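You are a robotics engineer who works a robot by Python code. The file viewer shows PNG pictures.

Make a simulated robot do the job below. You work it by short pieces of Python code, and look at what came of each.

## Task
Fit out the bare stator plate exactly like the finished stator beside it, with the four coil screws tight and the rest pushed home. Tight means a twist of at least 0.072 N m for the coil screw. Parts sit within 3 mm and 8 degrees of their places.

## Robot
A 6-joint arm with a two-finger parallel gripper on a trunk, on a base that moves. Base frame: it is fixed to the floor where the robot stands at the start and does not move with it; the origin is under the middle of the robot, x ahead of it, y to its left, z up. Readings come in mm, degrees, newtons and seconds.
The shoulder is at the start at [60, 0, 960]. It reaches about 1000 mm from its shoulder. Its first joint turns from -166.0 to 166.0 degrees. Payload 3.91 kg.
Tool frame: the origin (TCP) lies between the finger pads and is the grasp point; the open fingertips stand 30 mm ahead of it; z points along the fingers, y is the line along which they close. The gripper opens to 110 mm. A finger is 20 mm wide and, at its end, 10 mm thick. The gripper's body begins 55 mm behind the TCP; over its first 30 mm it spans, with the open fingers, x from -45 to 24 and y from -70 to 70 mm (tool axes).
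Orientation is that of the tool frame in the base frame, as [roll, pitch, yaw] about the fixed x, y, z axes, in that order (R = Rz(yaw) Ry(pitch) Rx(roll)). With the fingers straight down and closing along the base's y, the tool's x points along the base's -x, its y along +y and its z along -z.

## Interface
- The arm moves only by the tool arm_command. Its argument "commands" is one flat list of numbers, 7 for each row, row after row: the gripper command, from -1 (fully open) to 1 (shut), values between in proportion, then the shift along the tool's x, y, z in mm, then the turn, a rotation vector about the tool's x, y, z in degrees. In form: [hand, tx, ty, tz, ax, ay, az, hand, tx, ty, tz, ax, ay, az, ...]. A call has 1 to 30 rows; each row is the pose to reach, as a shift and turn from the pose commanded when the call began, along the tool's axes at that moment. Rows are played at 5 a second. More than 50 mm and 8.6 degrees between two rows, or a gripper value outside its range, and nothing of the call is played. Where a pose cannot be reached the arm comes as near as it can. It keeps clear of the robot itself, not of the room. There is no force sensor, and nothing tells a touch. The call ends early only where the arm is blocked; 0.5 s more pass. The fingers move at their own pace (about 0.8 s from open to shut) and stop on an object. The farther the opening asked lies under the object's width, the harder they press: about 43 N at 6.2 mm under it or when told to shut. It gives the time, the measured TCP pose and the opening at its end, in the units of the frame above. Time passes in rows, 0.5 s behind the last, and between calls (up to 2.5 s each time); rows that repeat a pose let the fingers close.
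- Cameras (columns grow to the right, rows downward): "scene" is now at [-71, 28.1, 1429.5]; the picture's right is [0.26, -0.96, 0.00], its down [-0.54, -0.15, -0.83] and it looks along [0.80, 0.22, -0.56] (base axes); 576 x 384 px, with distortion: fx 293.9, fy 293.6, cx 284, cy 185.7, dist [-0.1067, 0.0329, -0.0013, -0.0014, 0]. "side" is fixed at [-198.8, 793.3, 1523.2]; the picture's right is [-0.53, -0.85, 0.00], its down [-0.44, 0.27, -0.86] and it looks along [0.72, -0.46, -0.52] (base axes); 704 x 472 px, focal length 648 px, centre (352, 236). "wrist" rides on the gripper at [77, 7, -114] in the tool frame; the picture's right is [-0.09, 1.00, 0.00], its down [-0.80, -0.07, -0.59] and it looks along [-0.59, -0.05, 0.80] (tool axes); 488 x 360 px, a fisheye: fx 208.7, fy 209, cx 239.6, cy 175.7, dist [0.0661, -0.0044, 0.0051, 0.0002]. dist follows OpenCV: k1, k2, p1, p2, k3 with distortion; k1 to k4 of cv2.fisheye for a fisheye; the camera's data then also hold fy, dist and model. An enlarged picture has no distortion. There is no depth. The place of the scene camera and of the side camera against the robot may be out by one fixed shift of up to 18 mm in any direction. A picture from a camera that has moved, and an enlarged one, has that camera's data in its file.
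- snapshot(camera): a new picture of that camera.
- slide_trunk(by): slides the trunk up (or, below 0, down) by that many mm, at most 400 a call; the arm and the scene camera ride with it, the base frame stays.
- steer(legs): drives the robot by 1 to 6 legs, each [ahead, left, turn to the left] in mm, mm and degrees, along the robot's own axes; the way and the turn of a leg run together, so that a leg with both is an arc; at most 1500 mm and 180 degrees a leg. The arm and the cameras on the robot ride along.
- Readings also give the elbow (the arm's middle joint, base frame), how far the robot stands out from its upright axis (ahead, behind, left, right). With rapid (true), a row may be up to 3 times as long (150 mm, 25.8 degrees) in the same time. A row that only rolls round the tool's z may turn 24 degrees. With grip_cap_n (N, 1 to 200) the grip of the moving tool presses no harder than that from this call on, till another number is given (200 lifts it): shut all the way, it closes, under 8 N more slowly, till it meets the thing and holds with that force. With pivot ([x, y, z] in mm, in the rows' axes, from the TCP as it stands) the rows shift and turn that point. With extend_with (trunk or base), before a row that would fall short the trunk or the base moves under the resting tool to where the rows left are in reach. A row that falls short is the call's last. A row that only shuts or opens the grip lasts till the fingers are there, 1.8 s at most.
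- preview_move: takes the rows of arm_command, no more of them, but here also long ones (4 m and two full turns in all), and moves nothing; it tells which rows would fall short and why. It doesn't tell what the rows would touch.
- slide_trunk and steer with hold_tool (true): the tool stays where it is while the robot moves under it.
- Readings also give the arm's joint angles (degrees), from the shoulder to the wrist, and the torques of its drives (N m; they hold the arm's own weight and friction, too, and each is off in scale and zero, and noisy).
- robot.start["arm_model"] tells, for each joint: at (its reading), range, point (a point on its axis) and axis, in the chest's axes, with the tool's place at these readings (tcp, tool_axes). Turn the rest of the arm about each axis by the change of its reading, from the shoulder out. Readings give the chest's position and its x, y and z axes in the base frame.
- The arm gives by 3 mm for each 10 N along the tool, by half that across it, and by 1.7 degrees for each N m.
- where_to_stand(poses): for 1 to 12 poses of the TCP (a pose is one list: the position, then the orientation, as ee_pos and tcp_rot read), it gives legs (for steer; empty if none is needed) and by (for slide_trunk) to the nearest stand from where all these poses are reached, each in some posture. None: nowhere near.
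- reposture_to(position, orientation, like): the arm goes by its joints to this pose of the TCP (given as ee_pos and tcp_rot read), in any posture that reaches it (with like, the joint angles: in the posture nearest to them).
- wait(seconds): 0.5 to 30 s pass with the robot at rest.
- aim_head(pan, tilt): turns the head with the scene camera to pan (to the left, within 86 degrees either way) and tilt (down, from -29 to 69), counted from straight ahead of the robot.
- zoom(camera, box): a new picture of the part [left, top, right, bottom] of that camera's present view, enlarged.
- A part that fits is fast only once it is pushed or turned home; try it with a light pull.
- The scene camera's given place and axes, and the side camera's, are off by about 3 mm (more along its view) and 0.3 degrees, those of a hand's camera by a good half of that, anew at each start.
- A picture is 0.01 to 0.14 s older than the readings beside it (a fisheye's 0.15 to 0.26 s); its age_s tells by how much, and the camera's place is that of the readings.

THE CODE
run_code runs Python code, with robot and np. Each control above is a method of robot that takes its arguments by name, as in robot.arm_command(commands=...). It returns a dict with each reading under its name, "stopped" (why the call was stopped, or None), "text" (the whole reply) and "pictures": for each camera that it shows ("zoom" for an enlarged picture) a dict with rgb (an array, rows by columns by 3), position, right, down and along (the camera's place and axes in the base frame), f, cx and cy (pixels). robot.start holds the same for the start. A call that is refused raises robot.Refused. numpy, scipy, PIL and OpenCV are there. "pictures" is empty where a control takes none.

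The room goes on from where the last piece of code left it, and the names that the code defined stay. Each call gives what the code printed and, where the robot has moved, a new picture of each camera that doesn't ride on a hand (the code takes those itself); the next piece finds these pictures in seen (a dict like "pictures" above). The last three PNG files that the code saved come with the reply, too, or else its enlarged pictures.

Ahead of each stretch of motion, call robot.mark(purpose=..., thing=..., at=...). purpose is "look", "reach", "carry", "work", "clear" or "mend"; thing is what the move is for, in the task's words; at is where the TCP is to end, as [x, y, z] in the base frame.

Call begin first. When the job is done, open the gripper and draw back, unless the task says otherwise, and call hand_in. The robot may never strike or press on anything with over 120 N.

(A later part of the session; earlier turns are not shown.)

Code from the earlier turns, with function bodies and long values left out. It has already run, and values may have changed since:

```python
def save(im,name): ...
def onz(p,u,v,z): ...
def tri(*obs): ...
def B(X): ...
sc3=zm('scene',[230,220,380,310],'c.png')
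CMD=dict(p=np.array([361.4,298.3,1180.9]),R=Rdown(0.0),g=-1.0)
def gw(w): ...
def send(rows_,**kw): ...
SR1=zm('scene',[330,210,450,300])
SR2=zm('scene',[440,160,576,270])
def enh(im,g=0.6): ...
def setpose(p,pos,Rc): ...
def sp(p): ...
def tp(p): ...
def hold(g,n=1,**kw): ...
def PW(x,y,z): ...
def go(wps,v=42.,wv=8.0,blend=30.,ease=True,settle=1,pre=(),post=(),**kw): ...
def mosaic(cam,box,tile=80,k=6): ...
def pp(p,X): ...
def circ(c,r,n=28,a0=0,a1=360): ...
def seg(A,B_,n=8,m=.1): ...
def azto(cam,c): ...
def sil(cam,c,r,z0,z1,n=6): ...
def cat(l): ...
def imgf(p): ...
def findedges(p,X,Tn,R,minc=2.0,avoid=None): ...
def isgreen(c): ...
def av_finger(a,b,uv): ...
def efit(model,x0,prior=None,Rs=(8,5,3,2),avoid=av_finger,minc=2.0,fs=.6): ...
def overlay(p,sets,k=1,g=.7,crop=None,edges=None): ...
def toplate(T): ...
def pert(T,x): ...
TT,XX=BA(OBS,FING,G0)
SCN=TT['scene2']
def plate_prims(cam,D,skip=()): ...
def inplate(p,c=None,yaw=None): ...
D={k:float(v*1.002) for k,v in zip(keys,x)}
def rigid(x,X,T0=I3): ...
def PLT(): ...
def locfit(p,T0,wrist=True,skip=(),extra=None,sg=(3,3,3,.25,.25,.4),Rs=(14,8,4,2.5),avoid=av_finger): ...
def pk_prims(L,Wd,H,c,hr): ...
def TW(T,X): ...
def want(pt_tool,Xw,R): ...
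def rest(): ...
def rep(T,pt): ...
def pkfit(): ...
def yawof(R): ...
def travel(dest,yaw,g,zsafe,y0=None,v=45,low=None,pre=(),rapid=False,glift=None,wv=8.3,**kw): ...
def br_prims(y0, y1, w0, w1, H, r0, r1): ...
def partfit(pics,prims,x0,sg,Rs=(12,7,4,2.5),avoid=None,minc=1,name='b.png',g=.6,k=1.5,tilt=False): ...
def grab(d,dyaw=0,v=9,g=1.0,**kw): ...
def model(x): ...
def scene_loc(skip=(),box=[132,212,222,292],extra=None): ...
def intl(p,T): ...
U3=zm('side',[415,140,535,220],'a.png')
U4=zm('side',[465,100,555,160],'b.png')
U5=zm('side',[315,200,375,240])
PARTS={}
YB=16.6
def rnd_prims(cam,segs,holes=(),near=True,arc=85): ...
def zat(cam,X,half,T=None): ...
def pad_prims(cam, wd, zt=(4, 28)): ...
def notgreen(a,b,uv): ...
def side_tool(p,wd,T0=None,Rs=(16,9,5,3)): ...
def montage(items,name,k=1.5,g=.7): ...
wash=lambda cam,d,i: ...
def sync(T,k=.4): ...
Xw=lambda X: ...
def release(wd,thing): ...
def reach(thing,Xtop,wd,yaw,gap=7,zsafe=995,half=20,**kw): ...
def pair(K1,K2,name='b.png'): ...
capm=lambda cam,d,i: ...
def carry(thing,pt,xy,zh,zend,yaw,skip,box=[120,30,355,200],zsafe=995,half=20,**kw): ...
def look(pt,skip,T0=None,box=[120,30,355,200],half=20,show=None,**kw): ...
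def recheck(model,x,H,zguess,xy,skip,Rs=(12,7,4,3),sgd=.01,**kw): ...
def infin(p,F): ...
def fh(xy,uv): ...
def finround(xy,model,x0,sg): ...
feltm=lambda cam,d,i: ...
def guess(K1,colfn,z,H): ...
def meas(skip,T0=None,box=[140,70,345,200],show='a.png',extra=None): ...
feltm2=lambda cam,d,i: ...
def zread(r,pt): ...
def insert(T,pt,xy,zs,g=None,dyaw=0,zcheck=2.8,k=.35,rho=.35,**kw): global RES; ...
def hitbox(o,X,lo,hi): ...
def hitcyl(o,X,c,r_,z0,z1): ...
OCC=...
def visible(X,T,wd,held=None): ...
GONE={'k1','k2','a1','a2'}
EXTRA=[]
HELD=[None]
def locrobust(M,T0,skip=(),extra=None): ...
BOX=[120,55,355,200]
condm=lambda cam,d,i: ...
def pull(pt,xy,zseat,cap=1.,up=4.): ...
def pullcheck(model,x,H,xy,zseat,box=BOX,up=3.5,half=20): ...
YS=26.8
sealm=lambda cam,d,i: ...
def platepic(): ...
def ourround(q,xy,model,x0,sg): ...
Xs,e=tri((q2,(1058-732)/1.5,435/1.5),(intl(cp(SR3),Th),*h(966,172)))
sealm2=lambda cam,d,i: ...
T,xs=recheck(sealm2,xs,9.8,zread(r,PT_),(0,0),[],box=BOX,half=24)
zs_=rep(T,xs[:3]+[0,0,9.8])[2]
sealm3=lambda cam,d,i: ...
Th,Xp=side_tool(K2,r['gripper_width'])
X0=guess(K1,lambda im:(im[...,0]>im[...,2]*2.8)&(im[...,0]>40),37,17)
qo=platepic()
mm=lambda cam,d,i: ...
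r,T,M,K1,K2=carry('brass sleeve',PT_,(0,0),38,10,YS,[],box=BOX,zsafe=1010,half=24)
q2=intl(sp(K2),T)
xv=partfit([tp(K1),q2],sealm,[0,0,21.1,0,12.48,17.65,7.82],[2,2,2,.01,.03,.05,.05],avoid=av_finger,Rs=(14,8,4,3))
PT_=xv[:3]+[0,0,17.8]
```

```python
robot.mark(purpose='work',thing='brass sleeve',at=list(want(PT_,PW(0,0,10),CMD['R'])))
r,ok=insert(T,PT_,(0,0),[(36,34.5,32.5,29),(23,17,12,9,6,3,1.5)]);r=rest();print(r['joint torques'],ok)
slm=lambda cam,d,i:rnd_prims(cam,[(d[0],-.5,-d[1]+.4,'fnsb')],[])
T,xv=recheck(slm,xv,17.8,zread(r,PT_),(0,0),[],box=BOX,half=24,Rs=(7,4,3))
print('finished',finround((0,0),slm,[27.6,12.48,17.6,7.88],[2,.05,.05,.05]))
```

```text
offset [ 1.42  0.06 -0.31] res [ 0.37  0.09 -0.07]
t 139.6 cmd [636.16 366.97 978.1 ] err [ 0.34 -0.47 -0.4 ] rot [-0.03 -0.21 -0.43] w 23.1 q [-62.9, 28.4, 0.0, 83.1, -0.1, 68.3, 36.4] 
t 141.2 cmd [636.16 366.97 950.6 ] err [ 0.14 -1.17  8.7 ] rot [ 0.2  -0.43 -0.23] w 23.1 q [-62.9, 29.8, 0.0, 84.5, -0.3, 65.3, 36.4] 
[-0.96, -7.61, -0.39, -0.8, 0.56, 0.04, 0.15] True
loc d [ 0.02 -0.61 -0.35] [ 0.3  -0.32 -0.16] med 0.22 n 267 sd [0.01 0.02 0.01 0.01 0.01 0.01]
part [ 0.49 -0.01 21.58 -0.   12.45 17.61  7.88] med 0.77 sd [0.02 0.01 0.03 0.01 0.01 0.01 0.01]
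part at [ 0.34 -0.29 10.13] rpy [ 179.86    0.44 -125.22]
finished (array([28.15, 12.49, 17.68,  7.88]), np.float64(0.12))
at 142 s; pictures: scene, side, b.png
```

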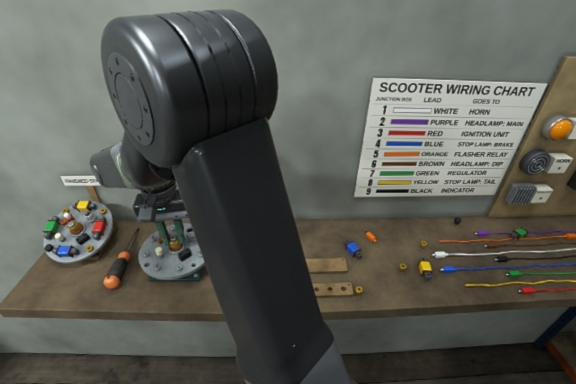

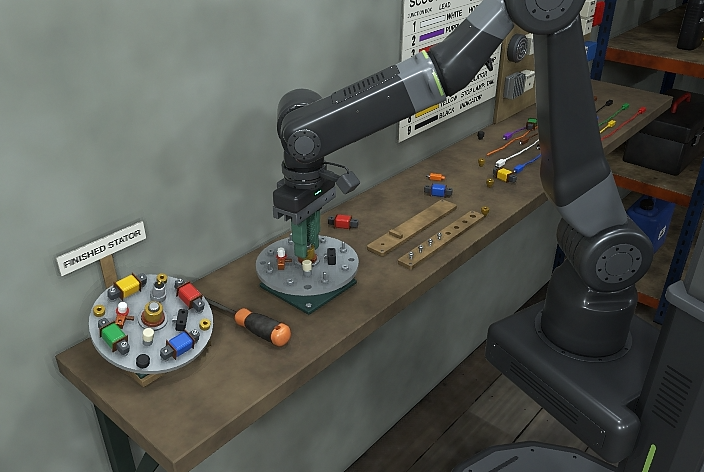

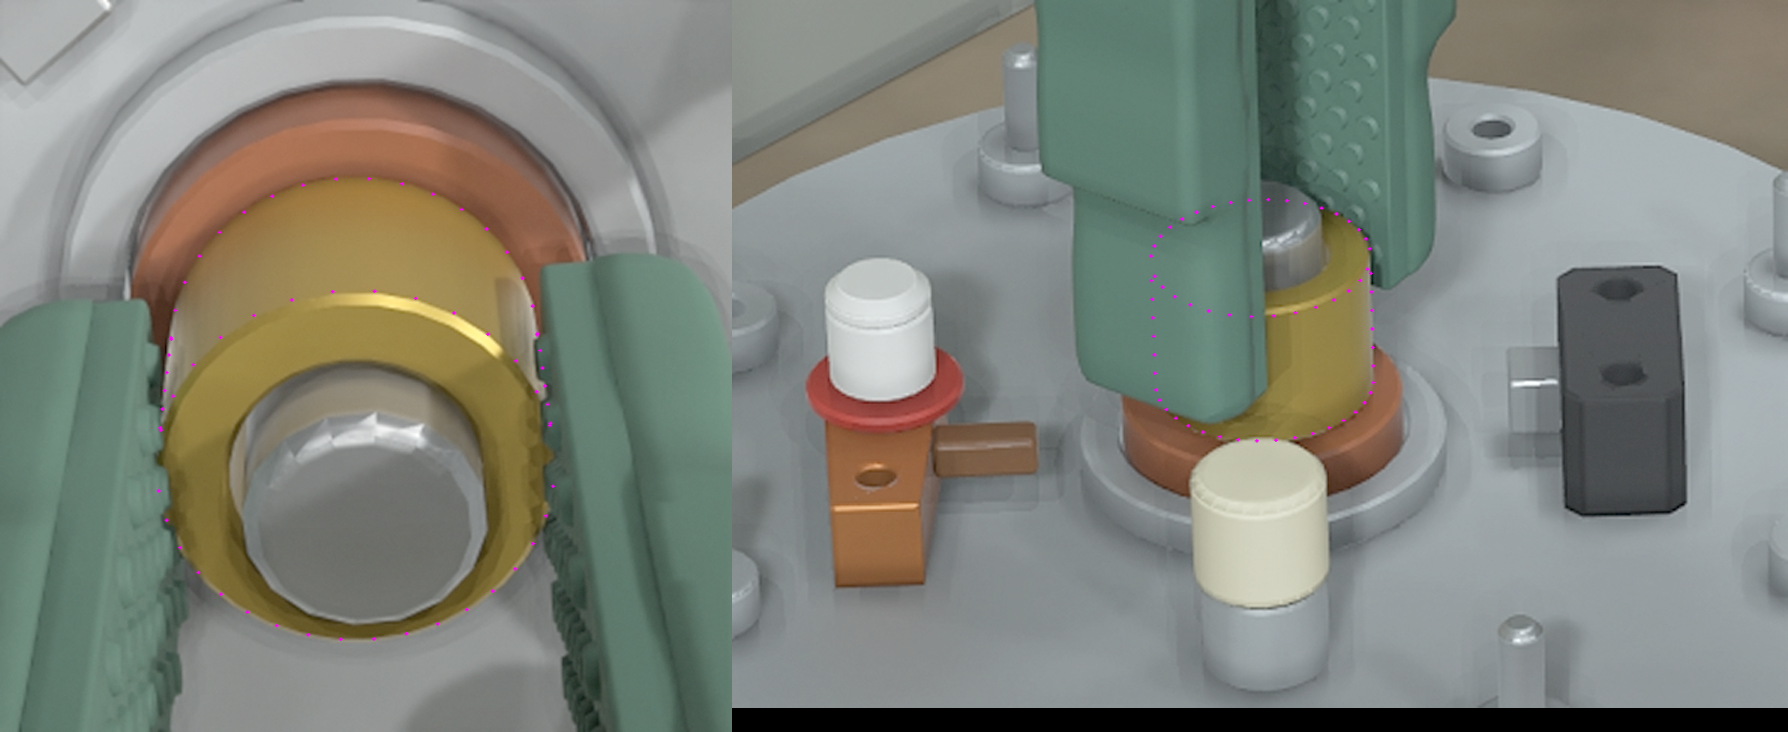

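```python
T=pullcheck(slm,xv,17.8,(.1,0),10.13,half=24,up=3.0)
```

```text
t 143.4 cmd [636.33 366.94 961.85] err [ 0.37 -1.64  0.25] rot [-0.07  0.11 -0.23] w 23.7 q [-62.7, 29.6, 0.0, 84.1, 0.0, 66.2, 36.0] 
[-0.21, -16.31, -0.34, -7.46, -1.1, -0.04, 0.08] 23.7
loc d [ 0.61 -0.33 -0.09] [ 0.1   0.14 -0.08] med 0.17 n 264 sd [0.02 0.02 0.01 0.02 0.01 0.01]
green = fast [ 0.48  0.41 24.48] red = came along [ 0.49 -0.01 21.58]
at 144 s; pictures: scene, side, b.png
```

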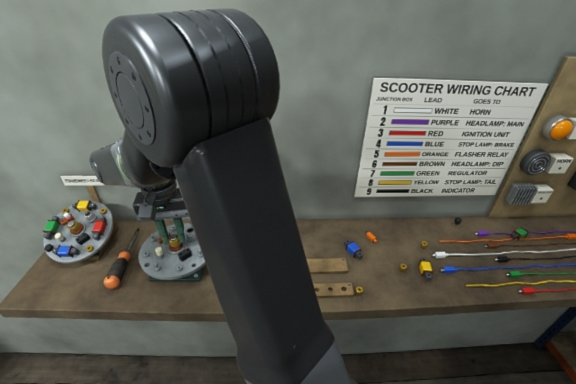

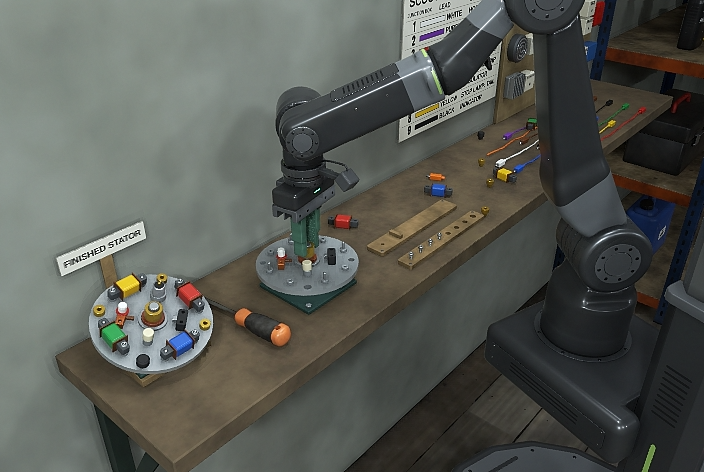

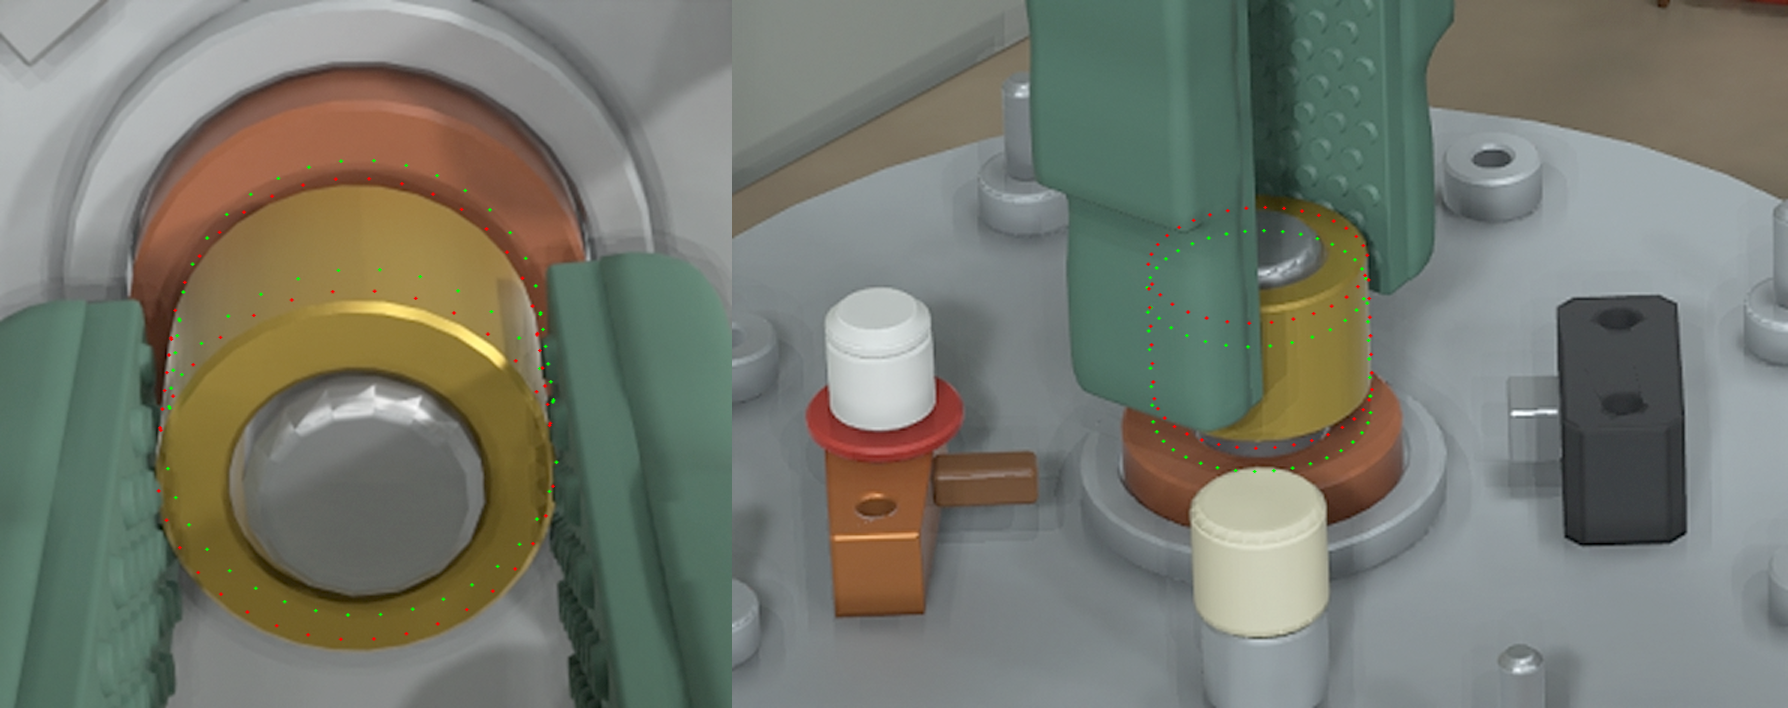

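```python
for k,(a,b) in dict(b1=((U3,391,116),(SR1,425,140)),b2=((U3,441,236),(SR1,338,233)),b3=((U3,412,399),(SR1,156,326)),grom=((U4,125,253),(SR2,99,200)),
  blueA=((U3,72,274),(SR1,104,128)),blueB=((U3,205,290),(SR1,155,179)),yelA=((U3,474,170),(SR1,423,205)),yelB=((U3,579,214),(SR1,447,274)),redA=((U5,154*704/573,172*704/573),(sc3,99,38)),redB=((U5,383*704/573,197*704/573),(sc3,129,80))).items():
    X,e=tri((sp(a[0]),*a[1:]),(setpose(b[0],*(TT['scene1'] if b[0] is sc3 else SCN)),*b[1:]));PARTS[k]=X;print(k,X,B(X),e)
pt=xv[:3]+[0,0,16.5];R_=CMD['R']
r=send([(1.,want(pt,PW(.1,0,z),R_)-RES*[1,1,0],R_) for z in (11.5,9.2)])
OCC.append(('c',(0,0),12.8,10,28.3));HELD[0]=None;GONE.add('shaft')
release(31,'brass sleeve')
r,K1,K2=reach('brass bush',PARTS['b3']+[0,1,0],25,YB,zsafe=1000,half=20)
Th,Xp=side_tool(K2,r['gripper_width']);q2=intl(sp(K2),Th)
bushm=lambda cam,d,i:rnd_prims(cam,[(d[0],-.5,-d[1]+.4,'fsb')]+([(d[3],-d[1]-3,-d[1]-d[4]+.5,'s')] if i==1 else []),[(d[2],-.2)])
X0=guess(K1,lambda im:(im[...,0]>im[...,2]*2.8)&(im[...,0]>40),37,9);print(X0)
xu=partfit([tp(K1),q2],bushm,[*X0,0,8,9,3,5,7],[2,2,2,.01,1,1,1,.3,.1],avoid=av_finger,Rs=(14,9,5,3))
qo=platepic();print('sleeve',ourround(qo,(0,0),slm,[28,12.48,17.6,7.88],[2,.05,.05,.05]))
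```

```text
b1 [ 851.22 -220.57  872.88] [ 755.1  -450.62  872.88] [1.44, 1.44]
b2 [ 756.6  -161.48  873.79] [ 680.87 -367.34  873.79] [1.49, 1.49]
b3 [662.27 -62.14 875.61] [ 618.21 -245.52  875.61] [1.62, 1.62]
grom [ 978.16 -331.26  874.45] [ 845.87 -592.48  874.45] [1.95, 1.95]
blueA [804.98 -22.25 874.15] [ 766.38 -247.29  874.15] [1.17, 1.17]
blueB [769.22 -56.28 874.11] [ 722.5  -269.92  874.11] [0.87, 0.87]
yelA [ 792.93 -212.02  873.98] [ 701.55 -426.05  873.98] [1.85, 1.85]
yelB [ 741.76 -218.41  874.6 ] [ 650.65 -417.82  874.6 ] [1.55, 1.55]
redA [794.82 227.76 875.86] [826.8   -4.47 875.86] [0.11, 0.11]
redB [759.95 192.93 876.  ] [783.55 -28.12 876.  ] [0.39, 0.39]
t 144.5 cmd [636.33 366.94 956.62] err [-0.93 -1.54  1.68] rot [-0.03  0.02 -0.23] w 24.4 q [-62.8, 29.8, 0.0, 84.6, 0.0, 65.5, 36.1] 
t 145.3 cmd [636.33 366.94 956.62] err [-1.33 -1.94 -0.82] rot [-0.11 -0.03 -0.23] w 31.2 q [-62.9, 29.9, 0.0, 84.8, -0.1, 65.2, 36.2] 
t 149.2 cmd [662.27 -61.14 912.61] err [-0.07 -1.16  1.59] rot [-0.03  0.1  -0.1 ] w 24.8 q [-6.5, 13.7, 0.0, 116.4, -0.1, 49.8, -10.0] 
side tool d [ 0.3  -0.87  0.8 ] med 0.31 13
[ 0.95  1.01 37.  ]
part [ 0.1   0.93 38.49  0.    8.08  7.8   2.99  4.78  7.  ] med 0.5 sd [0.02 0.01 0.04 0.01 0.01 0.05 0.01 0.03 0.1 ]
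sleeve (array([28.15, 12.58, 17.65,  7.88]), np.float64(0.97))
at 150 s; pictures: scene, side, b.png
```

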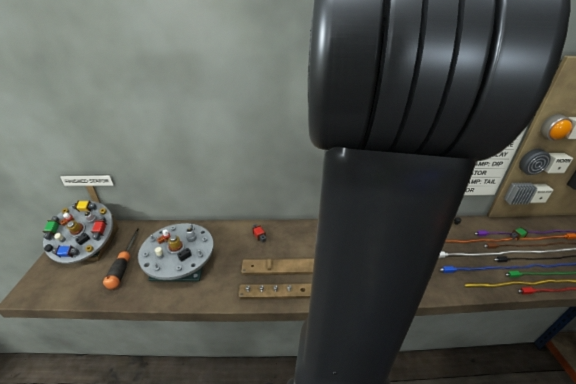

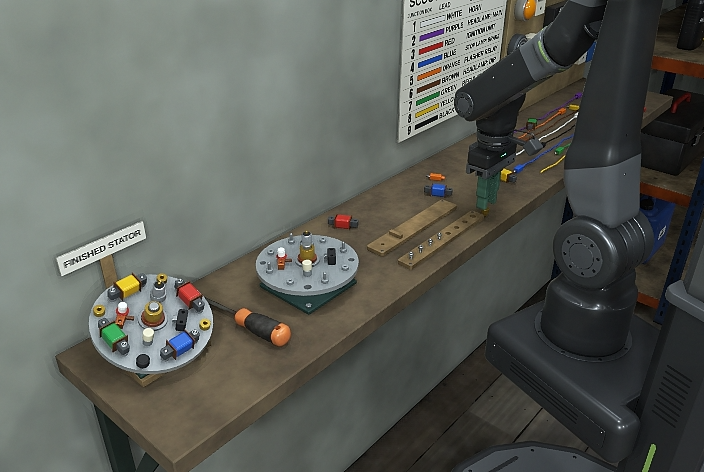

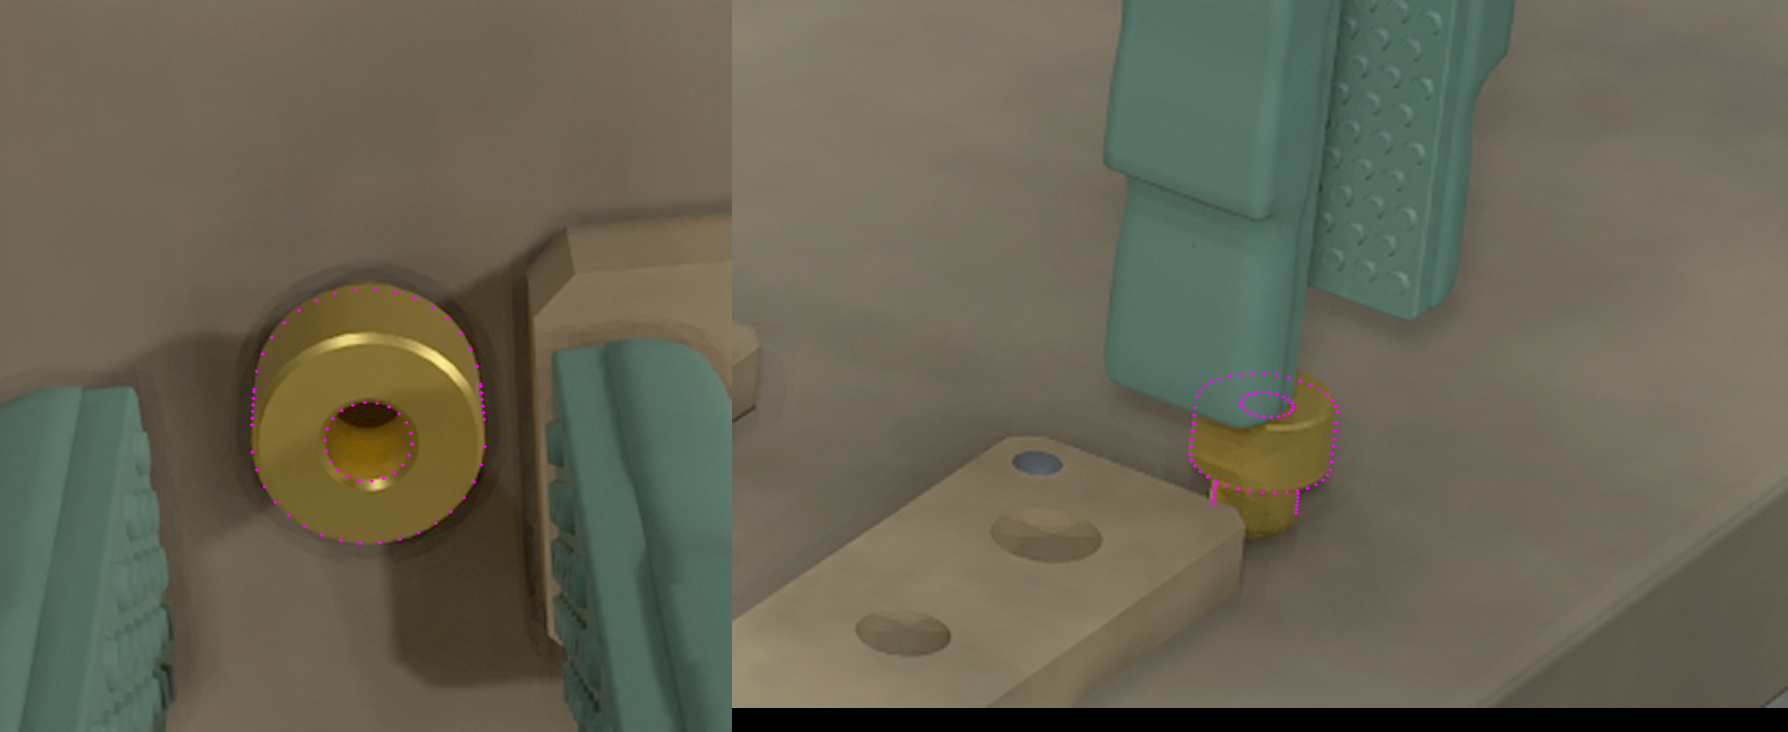

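```python
xu=partfit([tp(K1),q2],bushm,[.6,.93,37.5,0,8,9,3,5,7],[2,2,2,.01,.1,.1,1,.1,.1],avoid=av_finger,Rs=(5,3),name=None)
r=grab([xu[0],xu[1],xu[2]-24.2])
assert not r['stopped'] and 14<r['gripper_width']<17
PT_=np.array([0,0,33.2]);HELD[0]=((-9,-9,23),(9,9,41))
r,T,M,K1,K2=carry('brass bush',PT_,(0,-75),11.5,0,YB,[],box=[140,90,355,200],zsafe=1000)
q2=intl(sp(K2),T)
bushm=lambda cam,d,i:rnd_prims(cam,[(d[0],-.5,-d[1]+.4,'fsb')]+([(d[3],-d[1]-3,-d[1]-d[4]+.8,'sb')] if i==1 else []),[(d[2],-.2)])
xu=partfit([tp(K1),q2],bushm,[0,0,24.2,0,8,9,3,5,7],[2,2,2,.01,.03,.3,.1,.1,.5],avoid=av_finger,Rs=(14,8,4,3))
PT_=xu[:3]+[0,0,9];rep(T,PT_);save(enh(M['rgb']),'a.png')
```

```text
part [ 0.38  0.94 37.9   0.    8.04  8.6   2.98  4.57  7.  ] med 0.32 sd [0.01 0.01 0.03 0.01 0.01 0.03 0.01 0.03 0.1 ]
t 151.2 cmd [661.63 -60.35 898.91] err [-0.23 -2.65  1.69] rot [-0.03  0.1  -0.1 ] w 14.6 q [-6.5, 15.6, 0.0, 117.4, -0.1, 47.1, -10.0] 
t 155.1 cmd [600.73 300.77 954.04] err [ 0.77 -0.67  0.86] rot [-0.03  0.1  -0.1 ] w 14.6 q [-63.0, 21.8, 0.0, 97.1, -0.1, 61.2, 46.4] 
loc d [1.08 0.17 0.05] [ 0.04  0.27 -0.04] med 0.26 n 89 sd [0.06 0.03 0.09 0.05 0.09 0.02]
part [ 0.65 -0.02 23.95  0.    7.99  8.49  2.96  4.91  7.86] med 0.39 sd [0.02 0.01 0.05 0.01 0.01 0.04 0.01 0.02 0.05]
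part at [  0.27 -74.86  11.81] rpy [ 179.88   -0.24 -135.23]
at 156 s; pictures: scene, side, b.png, a.png
```

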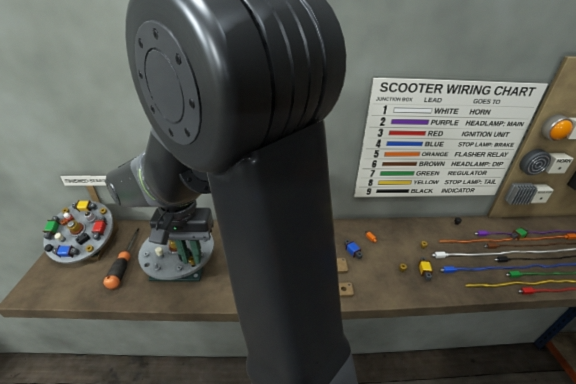

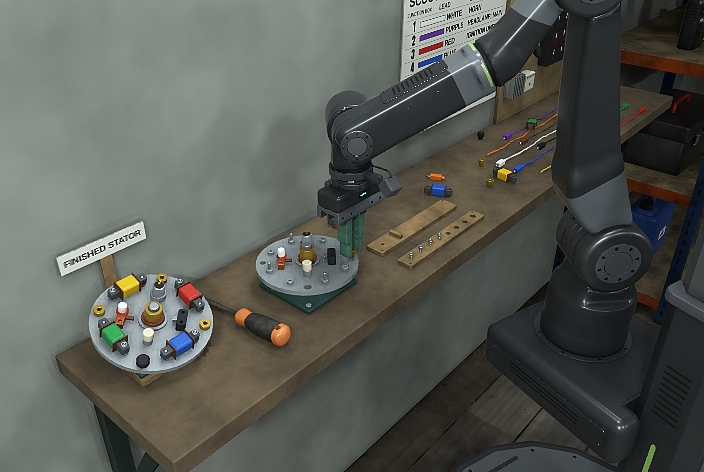

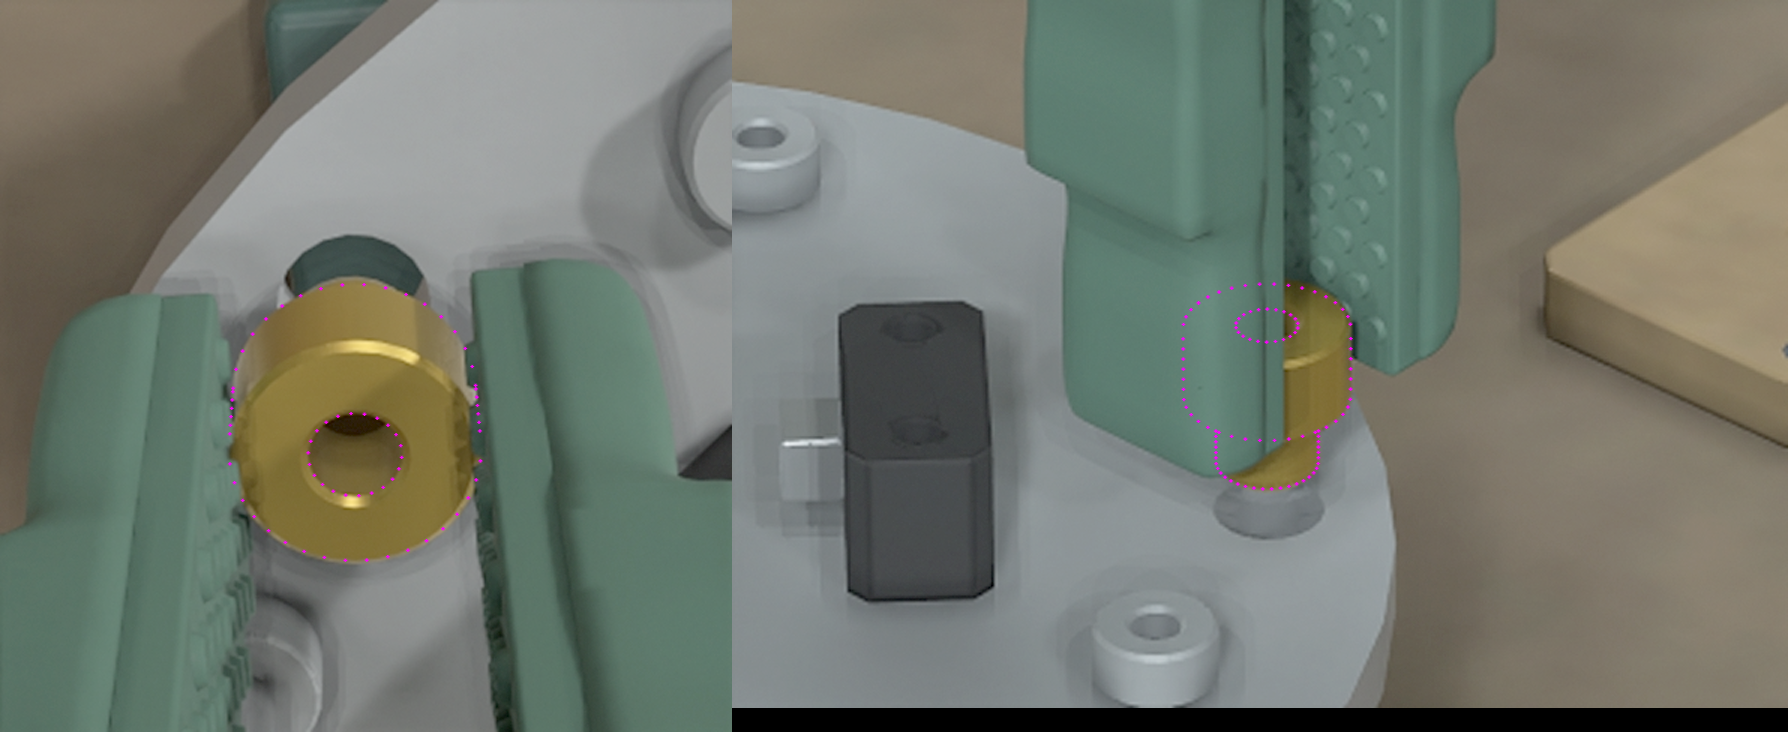

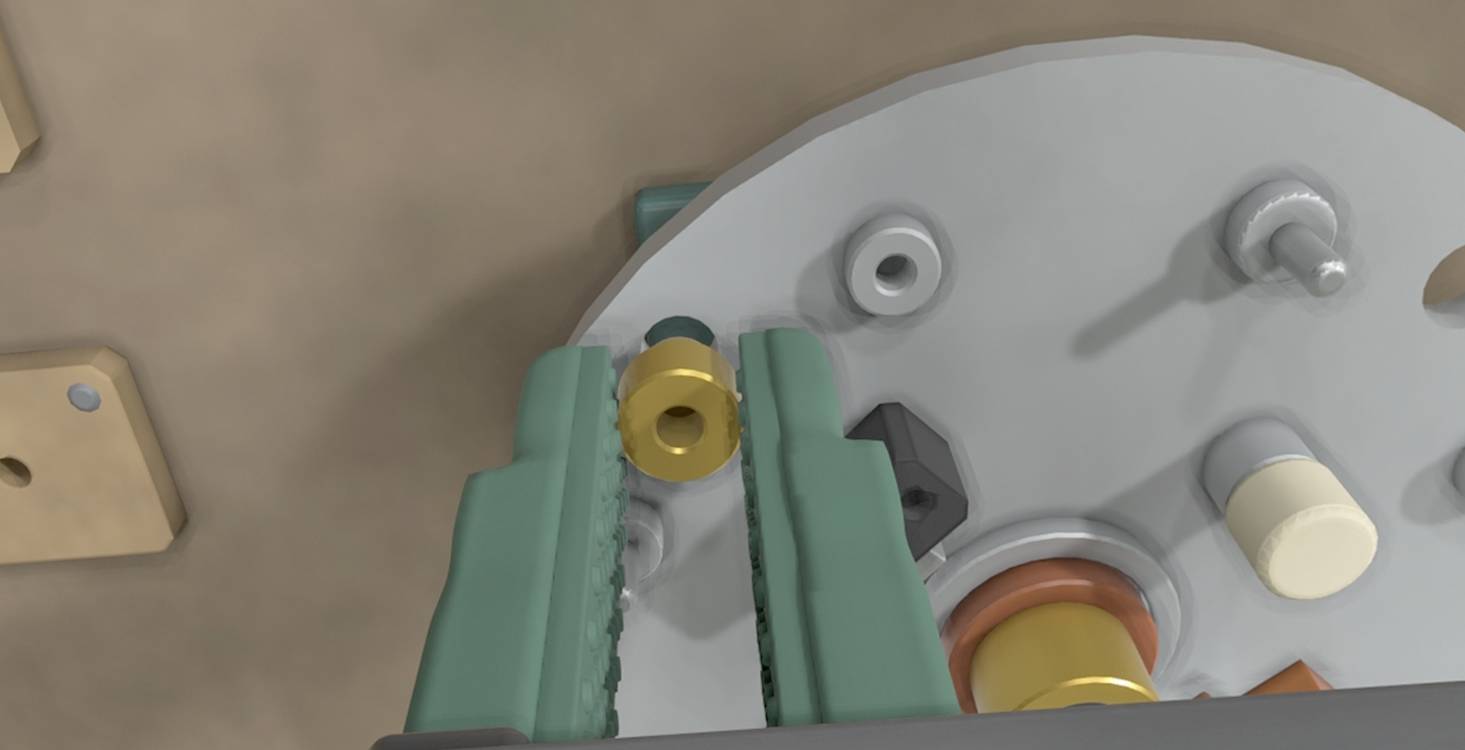

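```python
def rim_near(cam):
    a=np.radians(4.5+9*np.arange(41));V=np.stack([D['R']*np.cos(a),D['R']*np.sin(a),0*a],1);o=[]
    for i in range(40):
        m=(V[i]+V[i+1])/2;front=(cam[:2]-m[:2])@m[:2]/np.linalg.norm(m[:2])
        if 22<front<=40: o.append(seg(V[i],V[i+1],3,.17))
    return cat(o) if o else (np.zeros((0,3)),np.zeros((0,3)))
def at(xy,z,f): return lambda cam:(lambda X,Tn:(X+[xy[0],xy[1],z],Tn))(*f(cam-[xy[0],xy[1],z]))
EXTRA[:]=[rim_near,at((0,0),0,lambda c:circ((0,0,0),D['ro'],14,azto(c,(0,0))-75,azto(c,(0,0))+75))]
robot.mark(purpose='work',thing='brass bush',at=list(want(PT_,PW(0,-75,0),CMD['R'])))
r,ok=insert(T,PT_,(0,-75),[(10.3,8.5,6.5,3.5),(1,-2,-5,-8)]);r=rest();print(r['joint torques'],ok)
bush2=lambda cam,d,i:rnd_prims(cam,[(d[0],-.5,-d[1]+.4,'fsb')],[(d[2],-.2)])
BOXF=[150,80,380,200]
T,xu=recheck(bush2,xu,9,zread(r,PT_),(0,-75),[],box=BOXF,Rs=(7,4,3))
print('finished',finround((0,-75),bush2,[9,7.99,8.5,2.96],[2,.05,.05,.05]))
```

```text
offset [1.08 0.17 0.05] res [0.12 0.06 0.01]
t 156.8 cmd [601.25 300.91 945.77] err [-0.45 -0.51  0.13] rot [-0.04  0.04 -0.09] w 14.6 q [-63.0, 22.3, 0.0, 97.8, 0.0, 59.8, 46.4] 
t 157.7 cmd [601.25 300.91 934.27] err [-0.25 -0.71  7.53] rot [ 0.14 -0.22 -0.19] w 14.6 q [-63.0, 22.9, 0.0, 98.2, -0.1, 58.7, 46.5] 
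[-0.97, -6.02, -0.54, -0.81, 0.49, 0.12, 0.04] True
loc d [ 0.23 -0.57 -0.26] [ 0.4  -0.01 -0.11] med 0.26 n 154 sd [0.03 0.02 0.06 0.02 0.04 0.01]
part [ 0.76  0.01 23.58  0.    8.02  8.5   2.96  4.91  7.86] med 0.35 sd [0.02 0.01 0.03 0.01 0.01 0.01 0.01 0.01 0.01]
part at [  0.27 -75.25  -0.37] rpy [ 179.59    0.08 -135.31]
finished (array([8.87, 8.  , 8.52, 3.04]), np.float64(0.33))
at 158 s; pictures: scene, side, b.png
```

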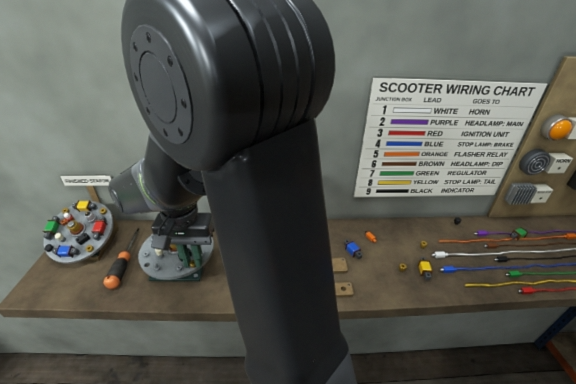

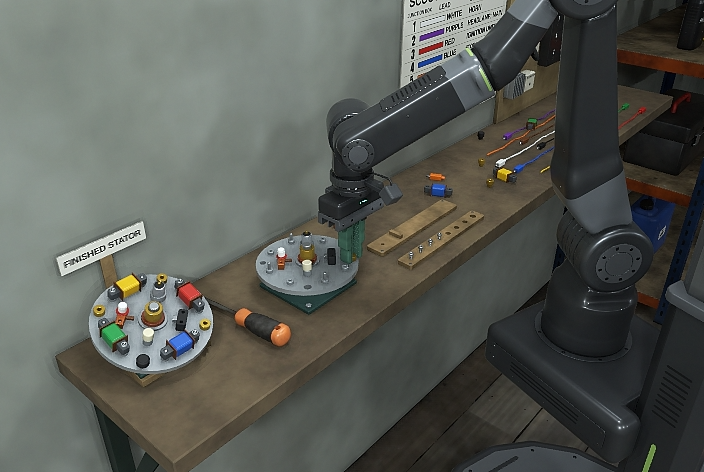

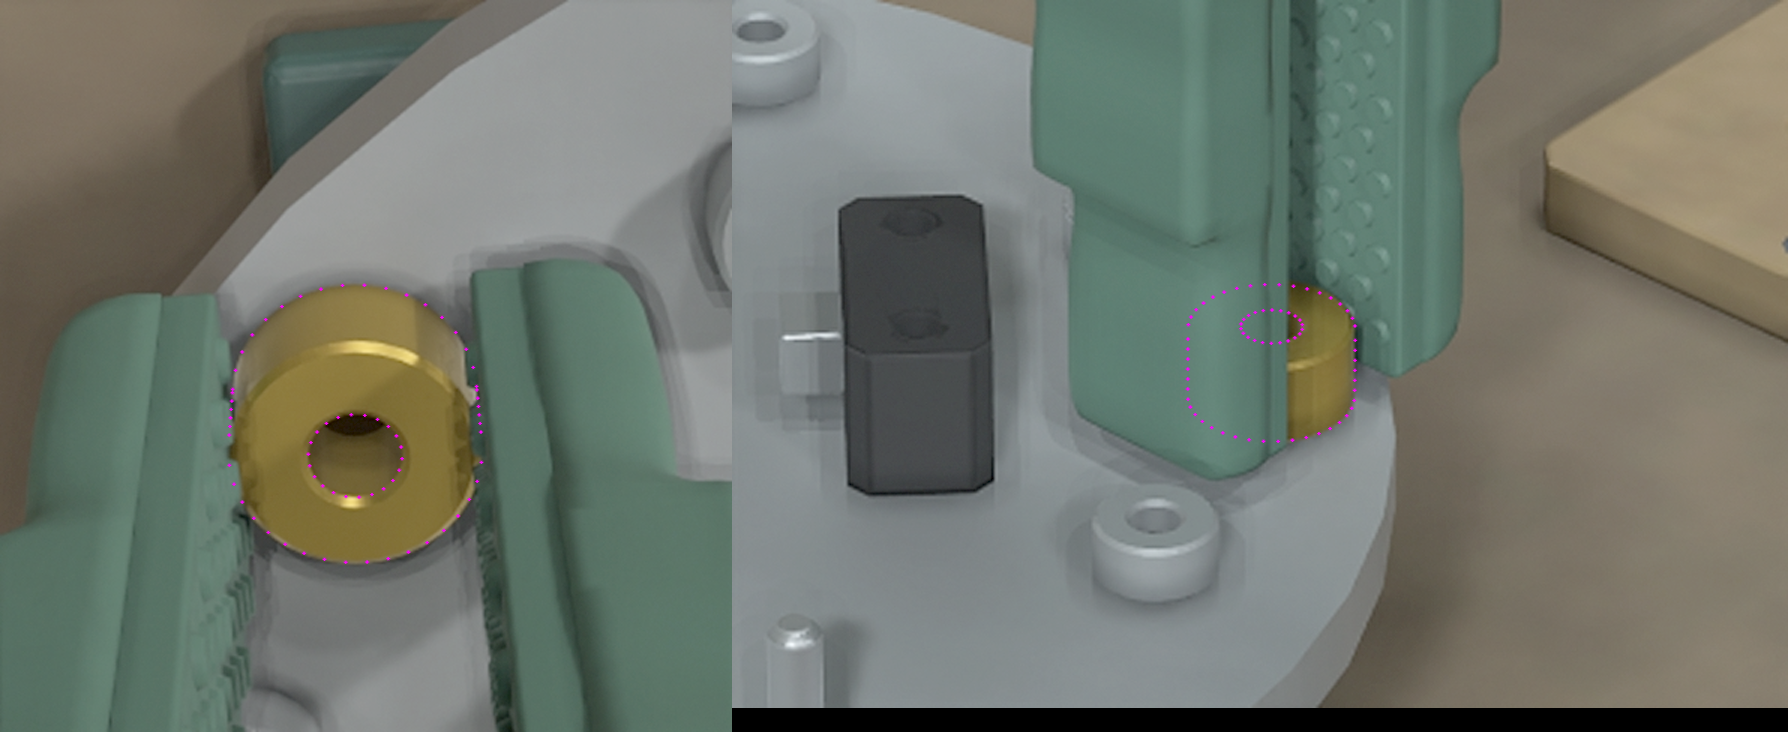

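```python
GONE.add('hF')
T=pullcheck(bush2,xu,9,(.1,-75),-.3,box=BOXF,up=3.0)
```

```text
t 159.9 cmd [601.45 300.87 944.61] err [-0.65 -1.37 -1.11] rot [-0.1  -0.08 -0.19] w 15.5 q [-63.0, 22.6, 0.0, 98.1, 0.0, 59.3, 46.5] 
[0.26, -13.13, -0.39, -5.92, -1.03, 0.37, 0.08] 15.5
loc d [-0.39 -0.81 -1.43] [ 0.17  0.18 -0.12] med 0.24 n 156 sd [0.03 0.02 0.06 0.02 0.04 0.01]
green = fast [-0.03  0.6  25.14] red = came along [ 0.76  0.01 23.58]
at 160 s; pictures: scene, side, b.png
```

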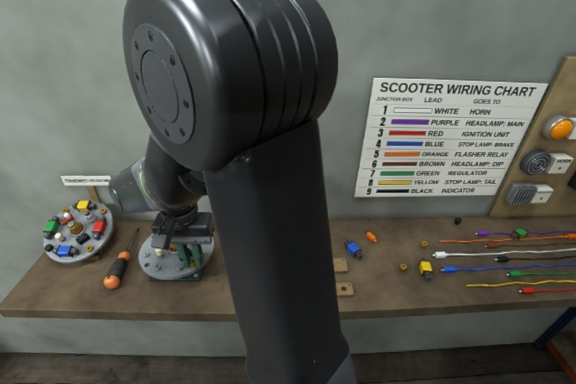

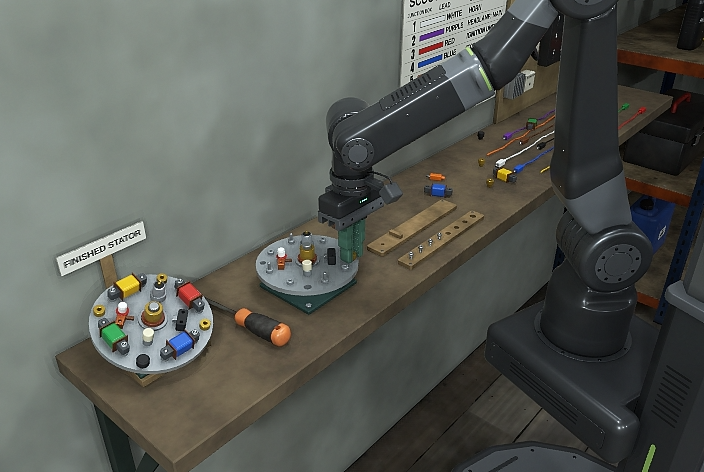

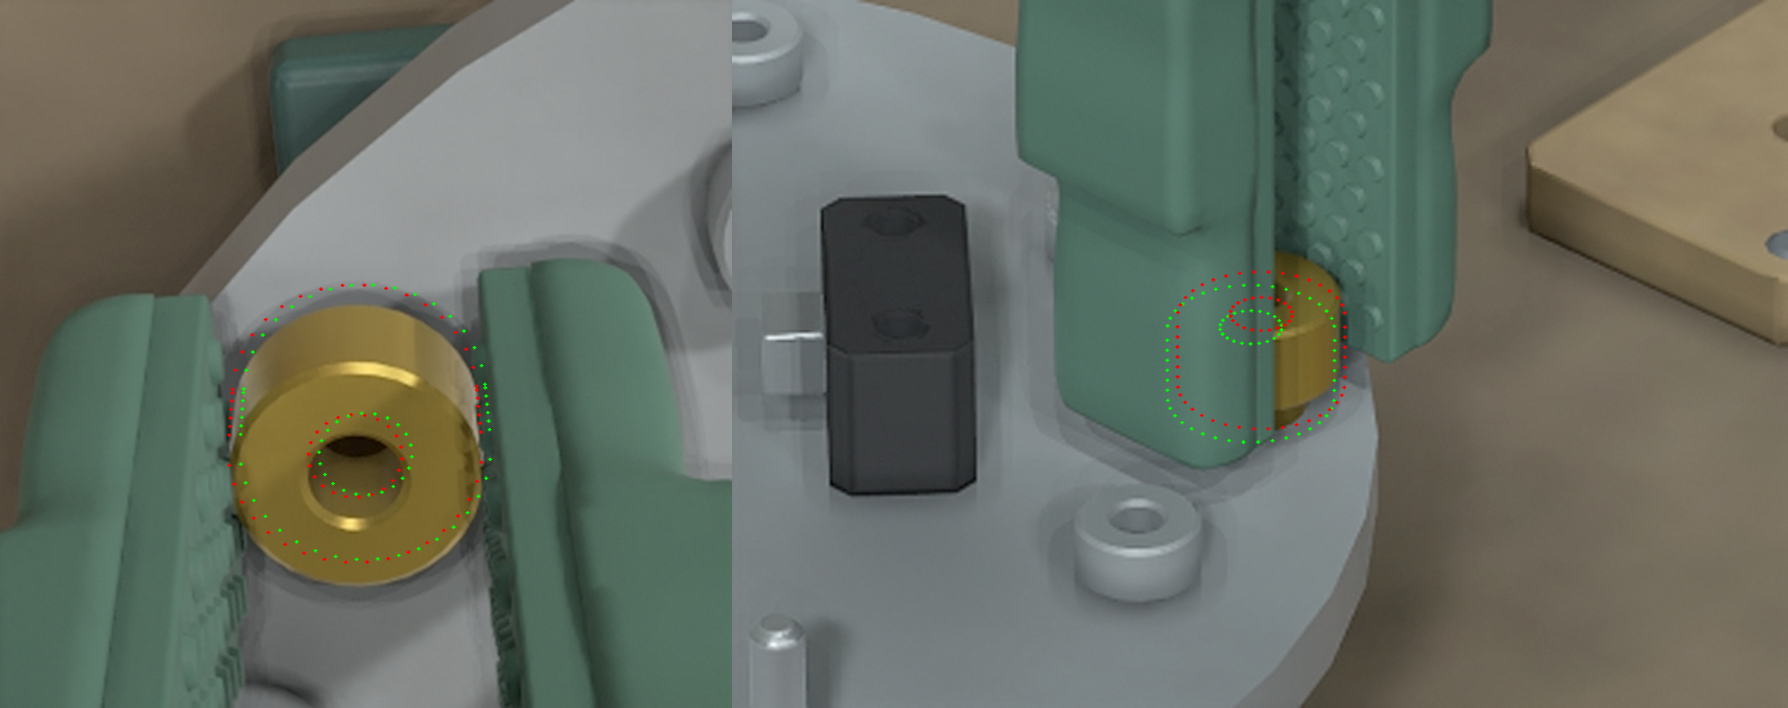

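```python
r=send([(gw(21),CMD['p'],CMD['R'])],grip_cap_n=200);r=rest()
T,M,K1,K2=look(PT_,[],box=BOXF)
Xt=T[1].T@(PW(0,-75,9.3)-T[0])
y=partfit([tp(K1),intl(sp(K2),T)],bush2,[*Xt,*xu[3:]],[2,2,3,.01]+[.01]*5,avoid=av_finger,Rs=(12,7,4,3));rep(T,y[:3]);
```

```text
t 161.2 cmd [601.45 300.87 944.61] err [-0.25 -1.87  0.29] rot [-0.13  0.01 -0.19] w 20.6 q [-62.9, 22.6, 0.0, 98.0, 0.0, 59.5, 46.4] 
loc d [ 0.13 -0.87 -0.98] [ 0.15  0.24 -0.13] med 0.3 n 158 sd [0.03 0.02 0.06 0.02 0.04 0.01]
part [ 0.57  0.89 25.66  0.    8.02  8.51  2.97  4.91  7.86] med 0.43 sd [0.01 0.01 0.02 0.01 0.   0.01 0.01 0.01 0.01]
part at [ -0.07 -75.04   8.64] rpy [ 179.77   -0.24 -135.33]
at 162 s; pictures: scene, side, b.png
```

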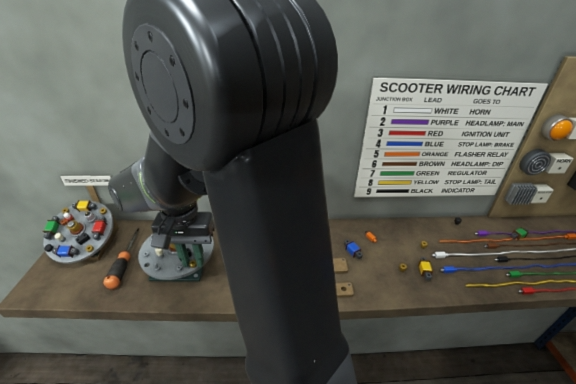

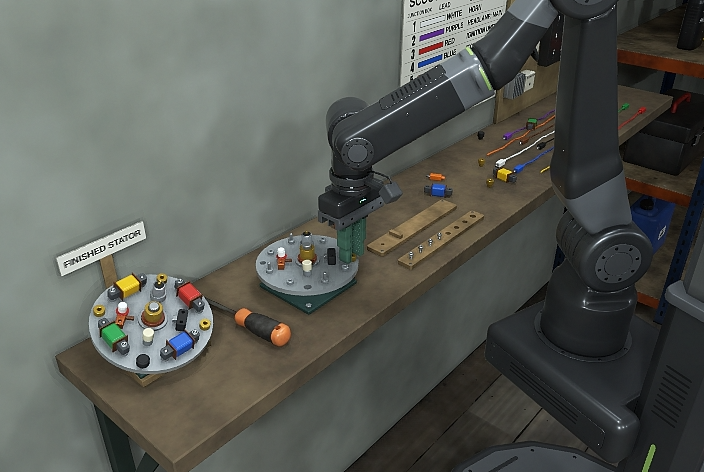

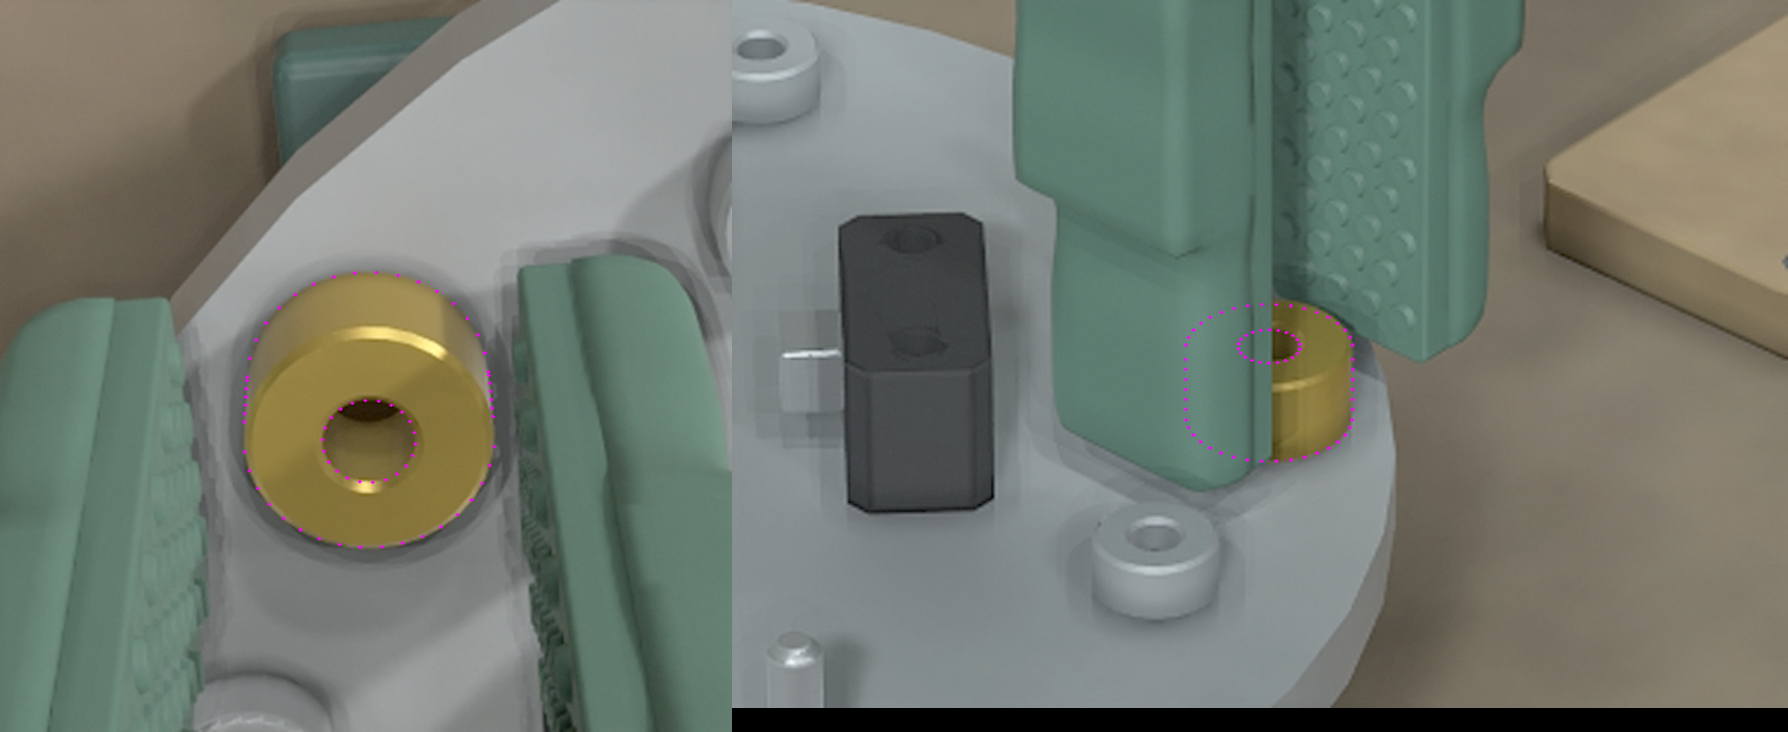

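```python
OCC.append(('c',(0,-75),8.3,0,9.2));HELD[0]=None
EXTRA.append(at((0,-75),8.8,lambda c:rnd_prims(c,[(8,-.5,-8.1,'fb')])))
for k in('b1','b2'): PARTS[k]=onz(sp(U3),*dict(b1=(391,116),b2=(441,236))[k],875.3);print(PARTS[k])
r,K1,K2=reach('brass bush',PARTS['b2'],25,YB,zsafe=995,half=20)
Th,Xp=side_tool(K2,r['gripper_width']);q2=intl(sp(K2),Th)
X0=guess(K1,lambda im:(im[...,0]>im[...,2]*2.8)&(im[...,0]>40),37,9);print(X0)
xu=partfit([tp(K1),q2],bush2,[*X0,0,8,8.5,2.97],[2,2,2,.01,.05,.1,.1],avoid=av_finger,Rs=(14,9,5,3))
```

```text
[ 849.85 -217.85  875.3 ]
[ 756.79 -160.1   875.3 ]
t 165.2 cmd [ 756.79 -160.1   912.3 ] err [-0.39 -4.7  -0.1 ] rot [-0.07 -0.12 -0.1 ] w 24.2 q [9.6, 26.5, 0.0, 98.7, 0.0, 54.7, -26.2] 
side tool d [-0.89 -1.82  0.65] med 0.25 12
[ 0.68  4.76 37.  ]
part [ 0.96  4.71 36.15 -0.    8.    8.59  2.96] med 0.26 sd [0.01 0.01 0.03 0.01 0.01 0.03 0.01]
at 166 s; pictures: scene, side, b.png
```

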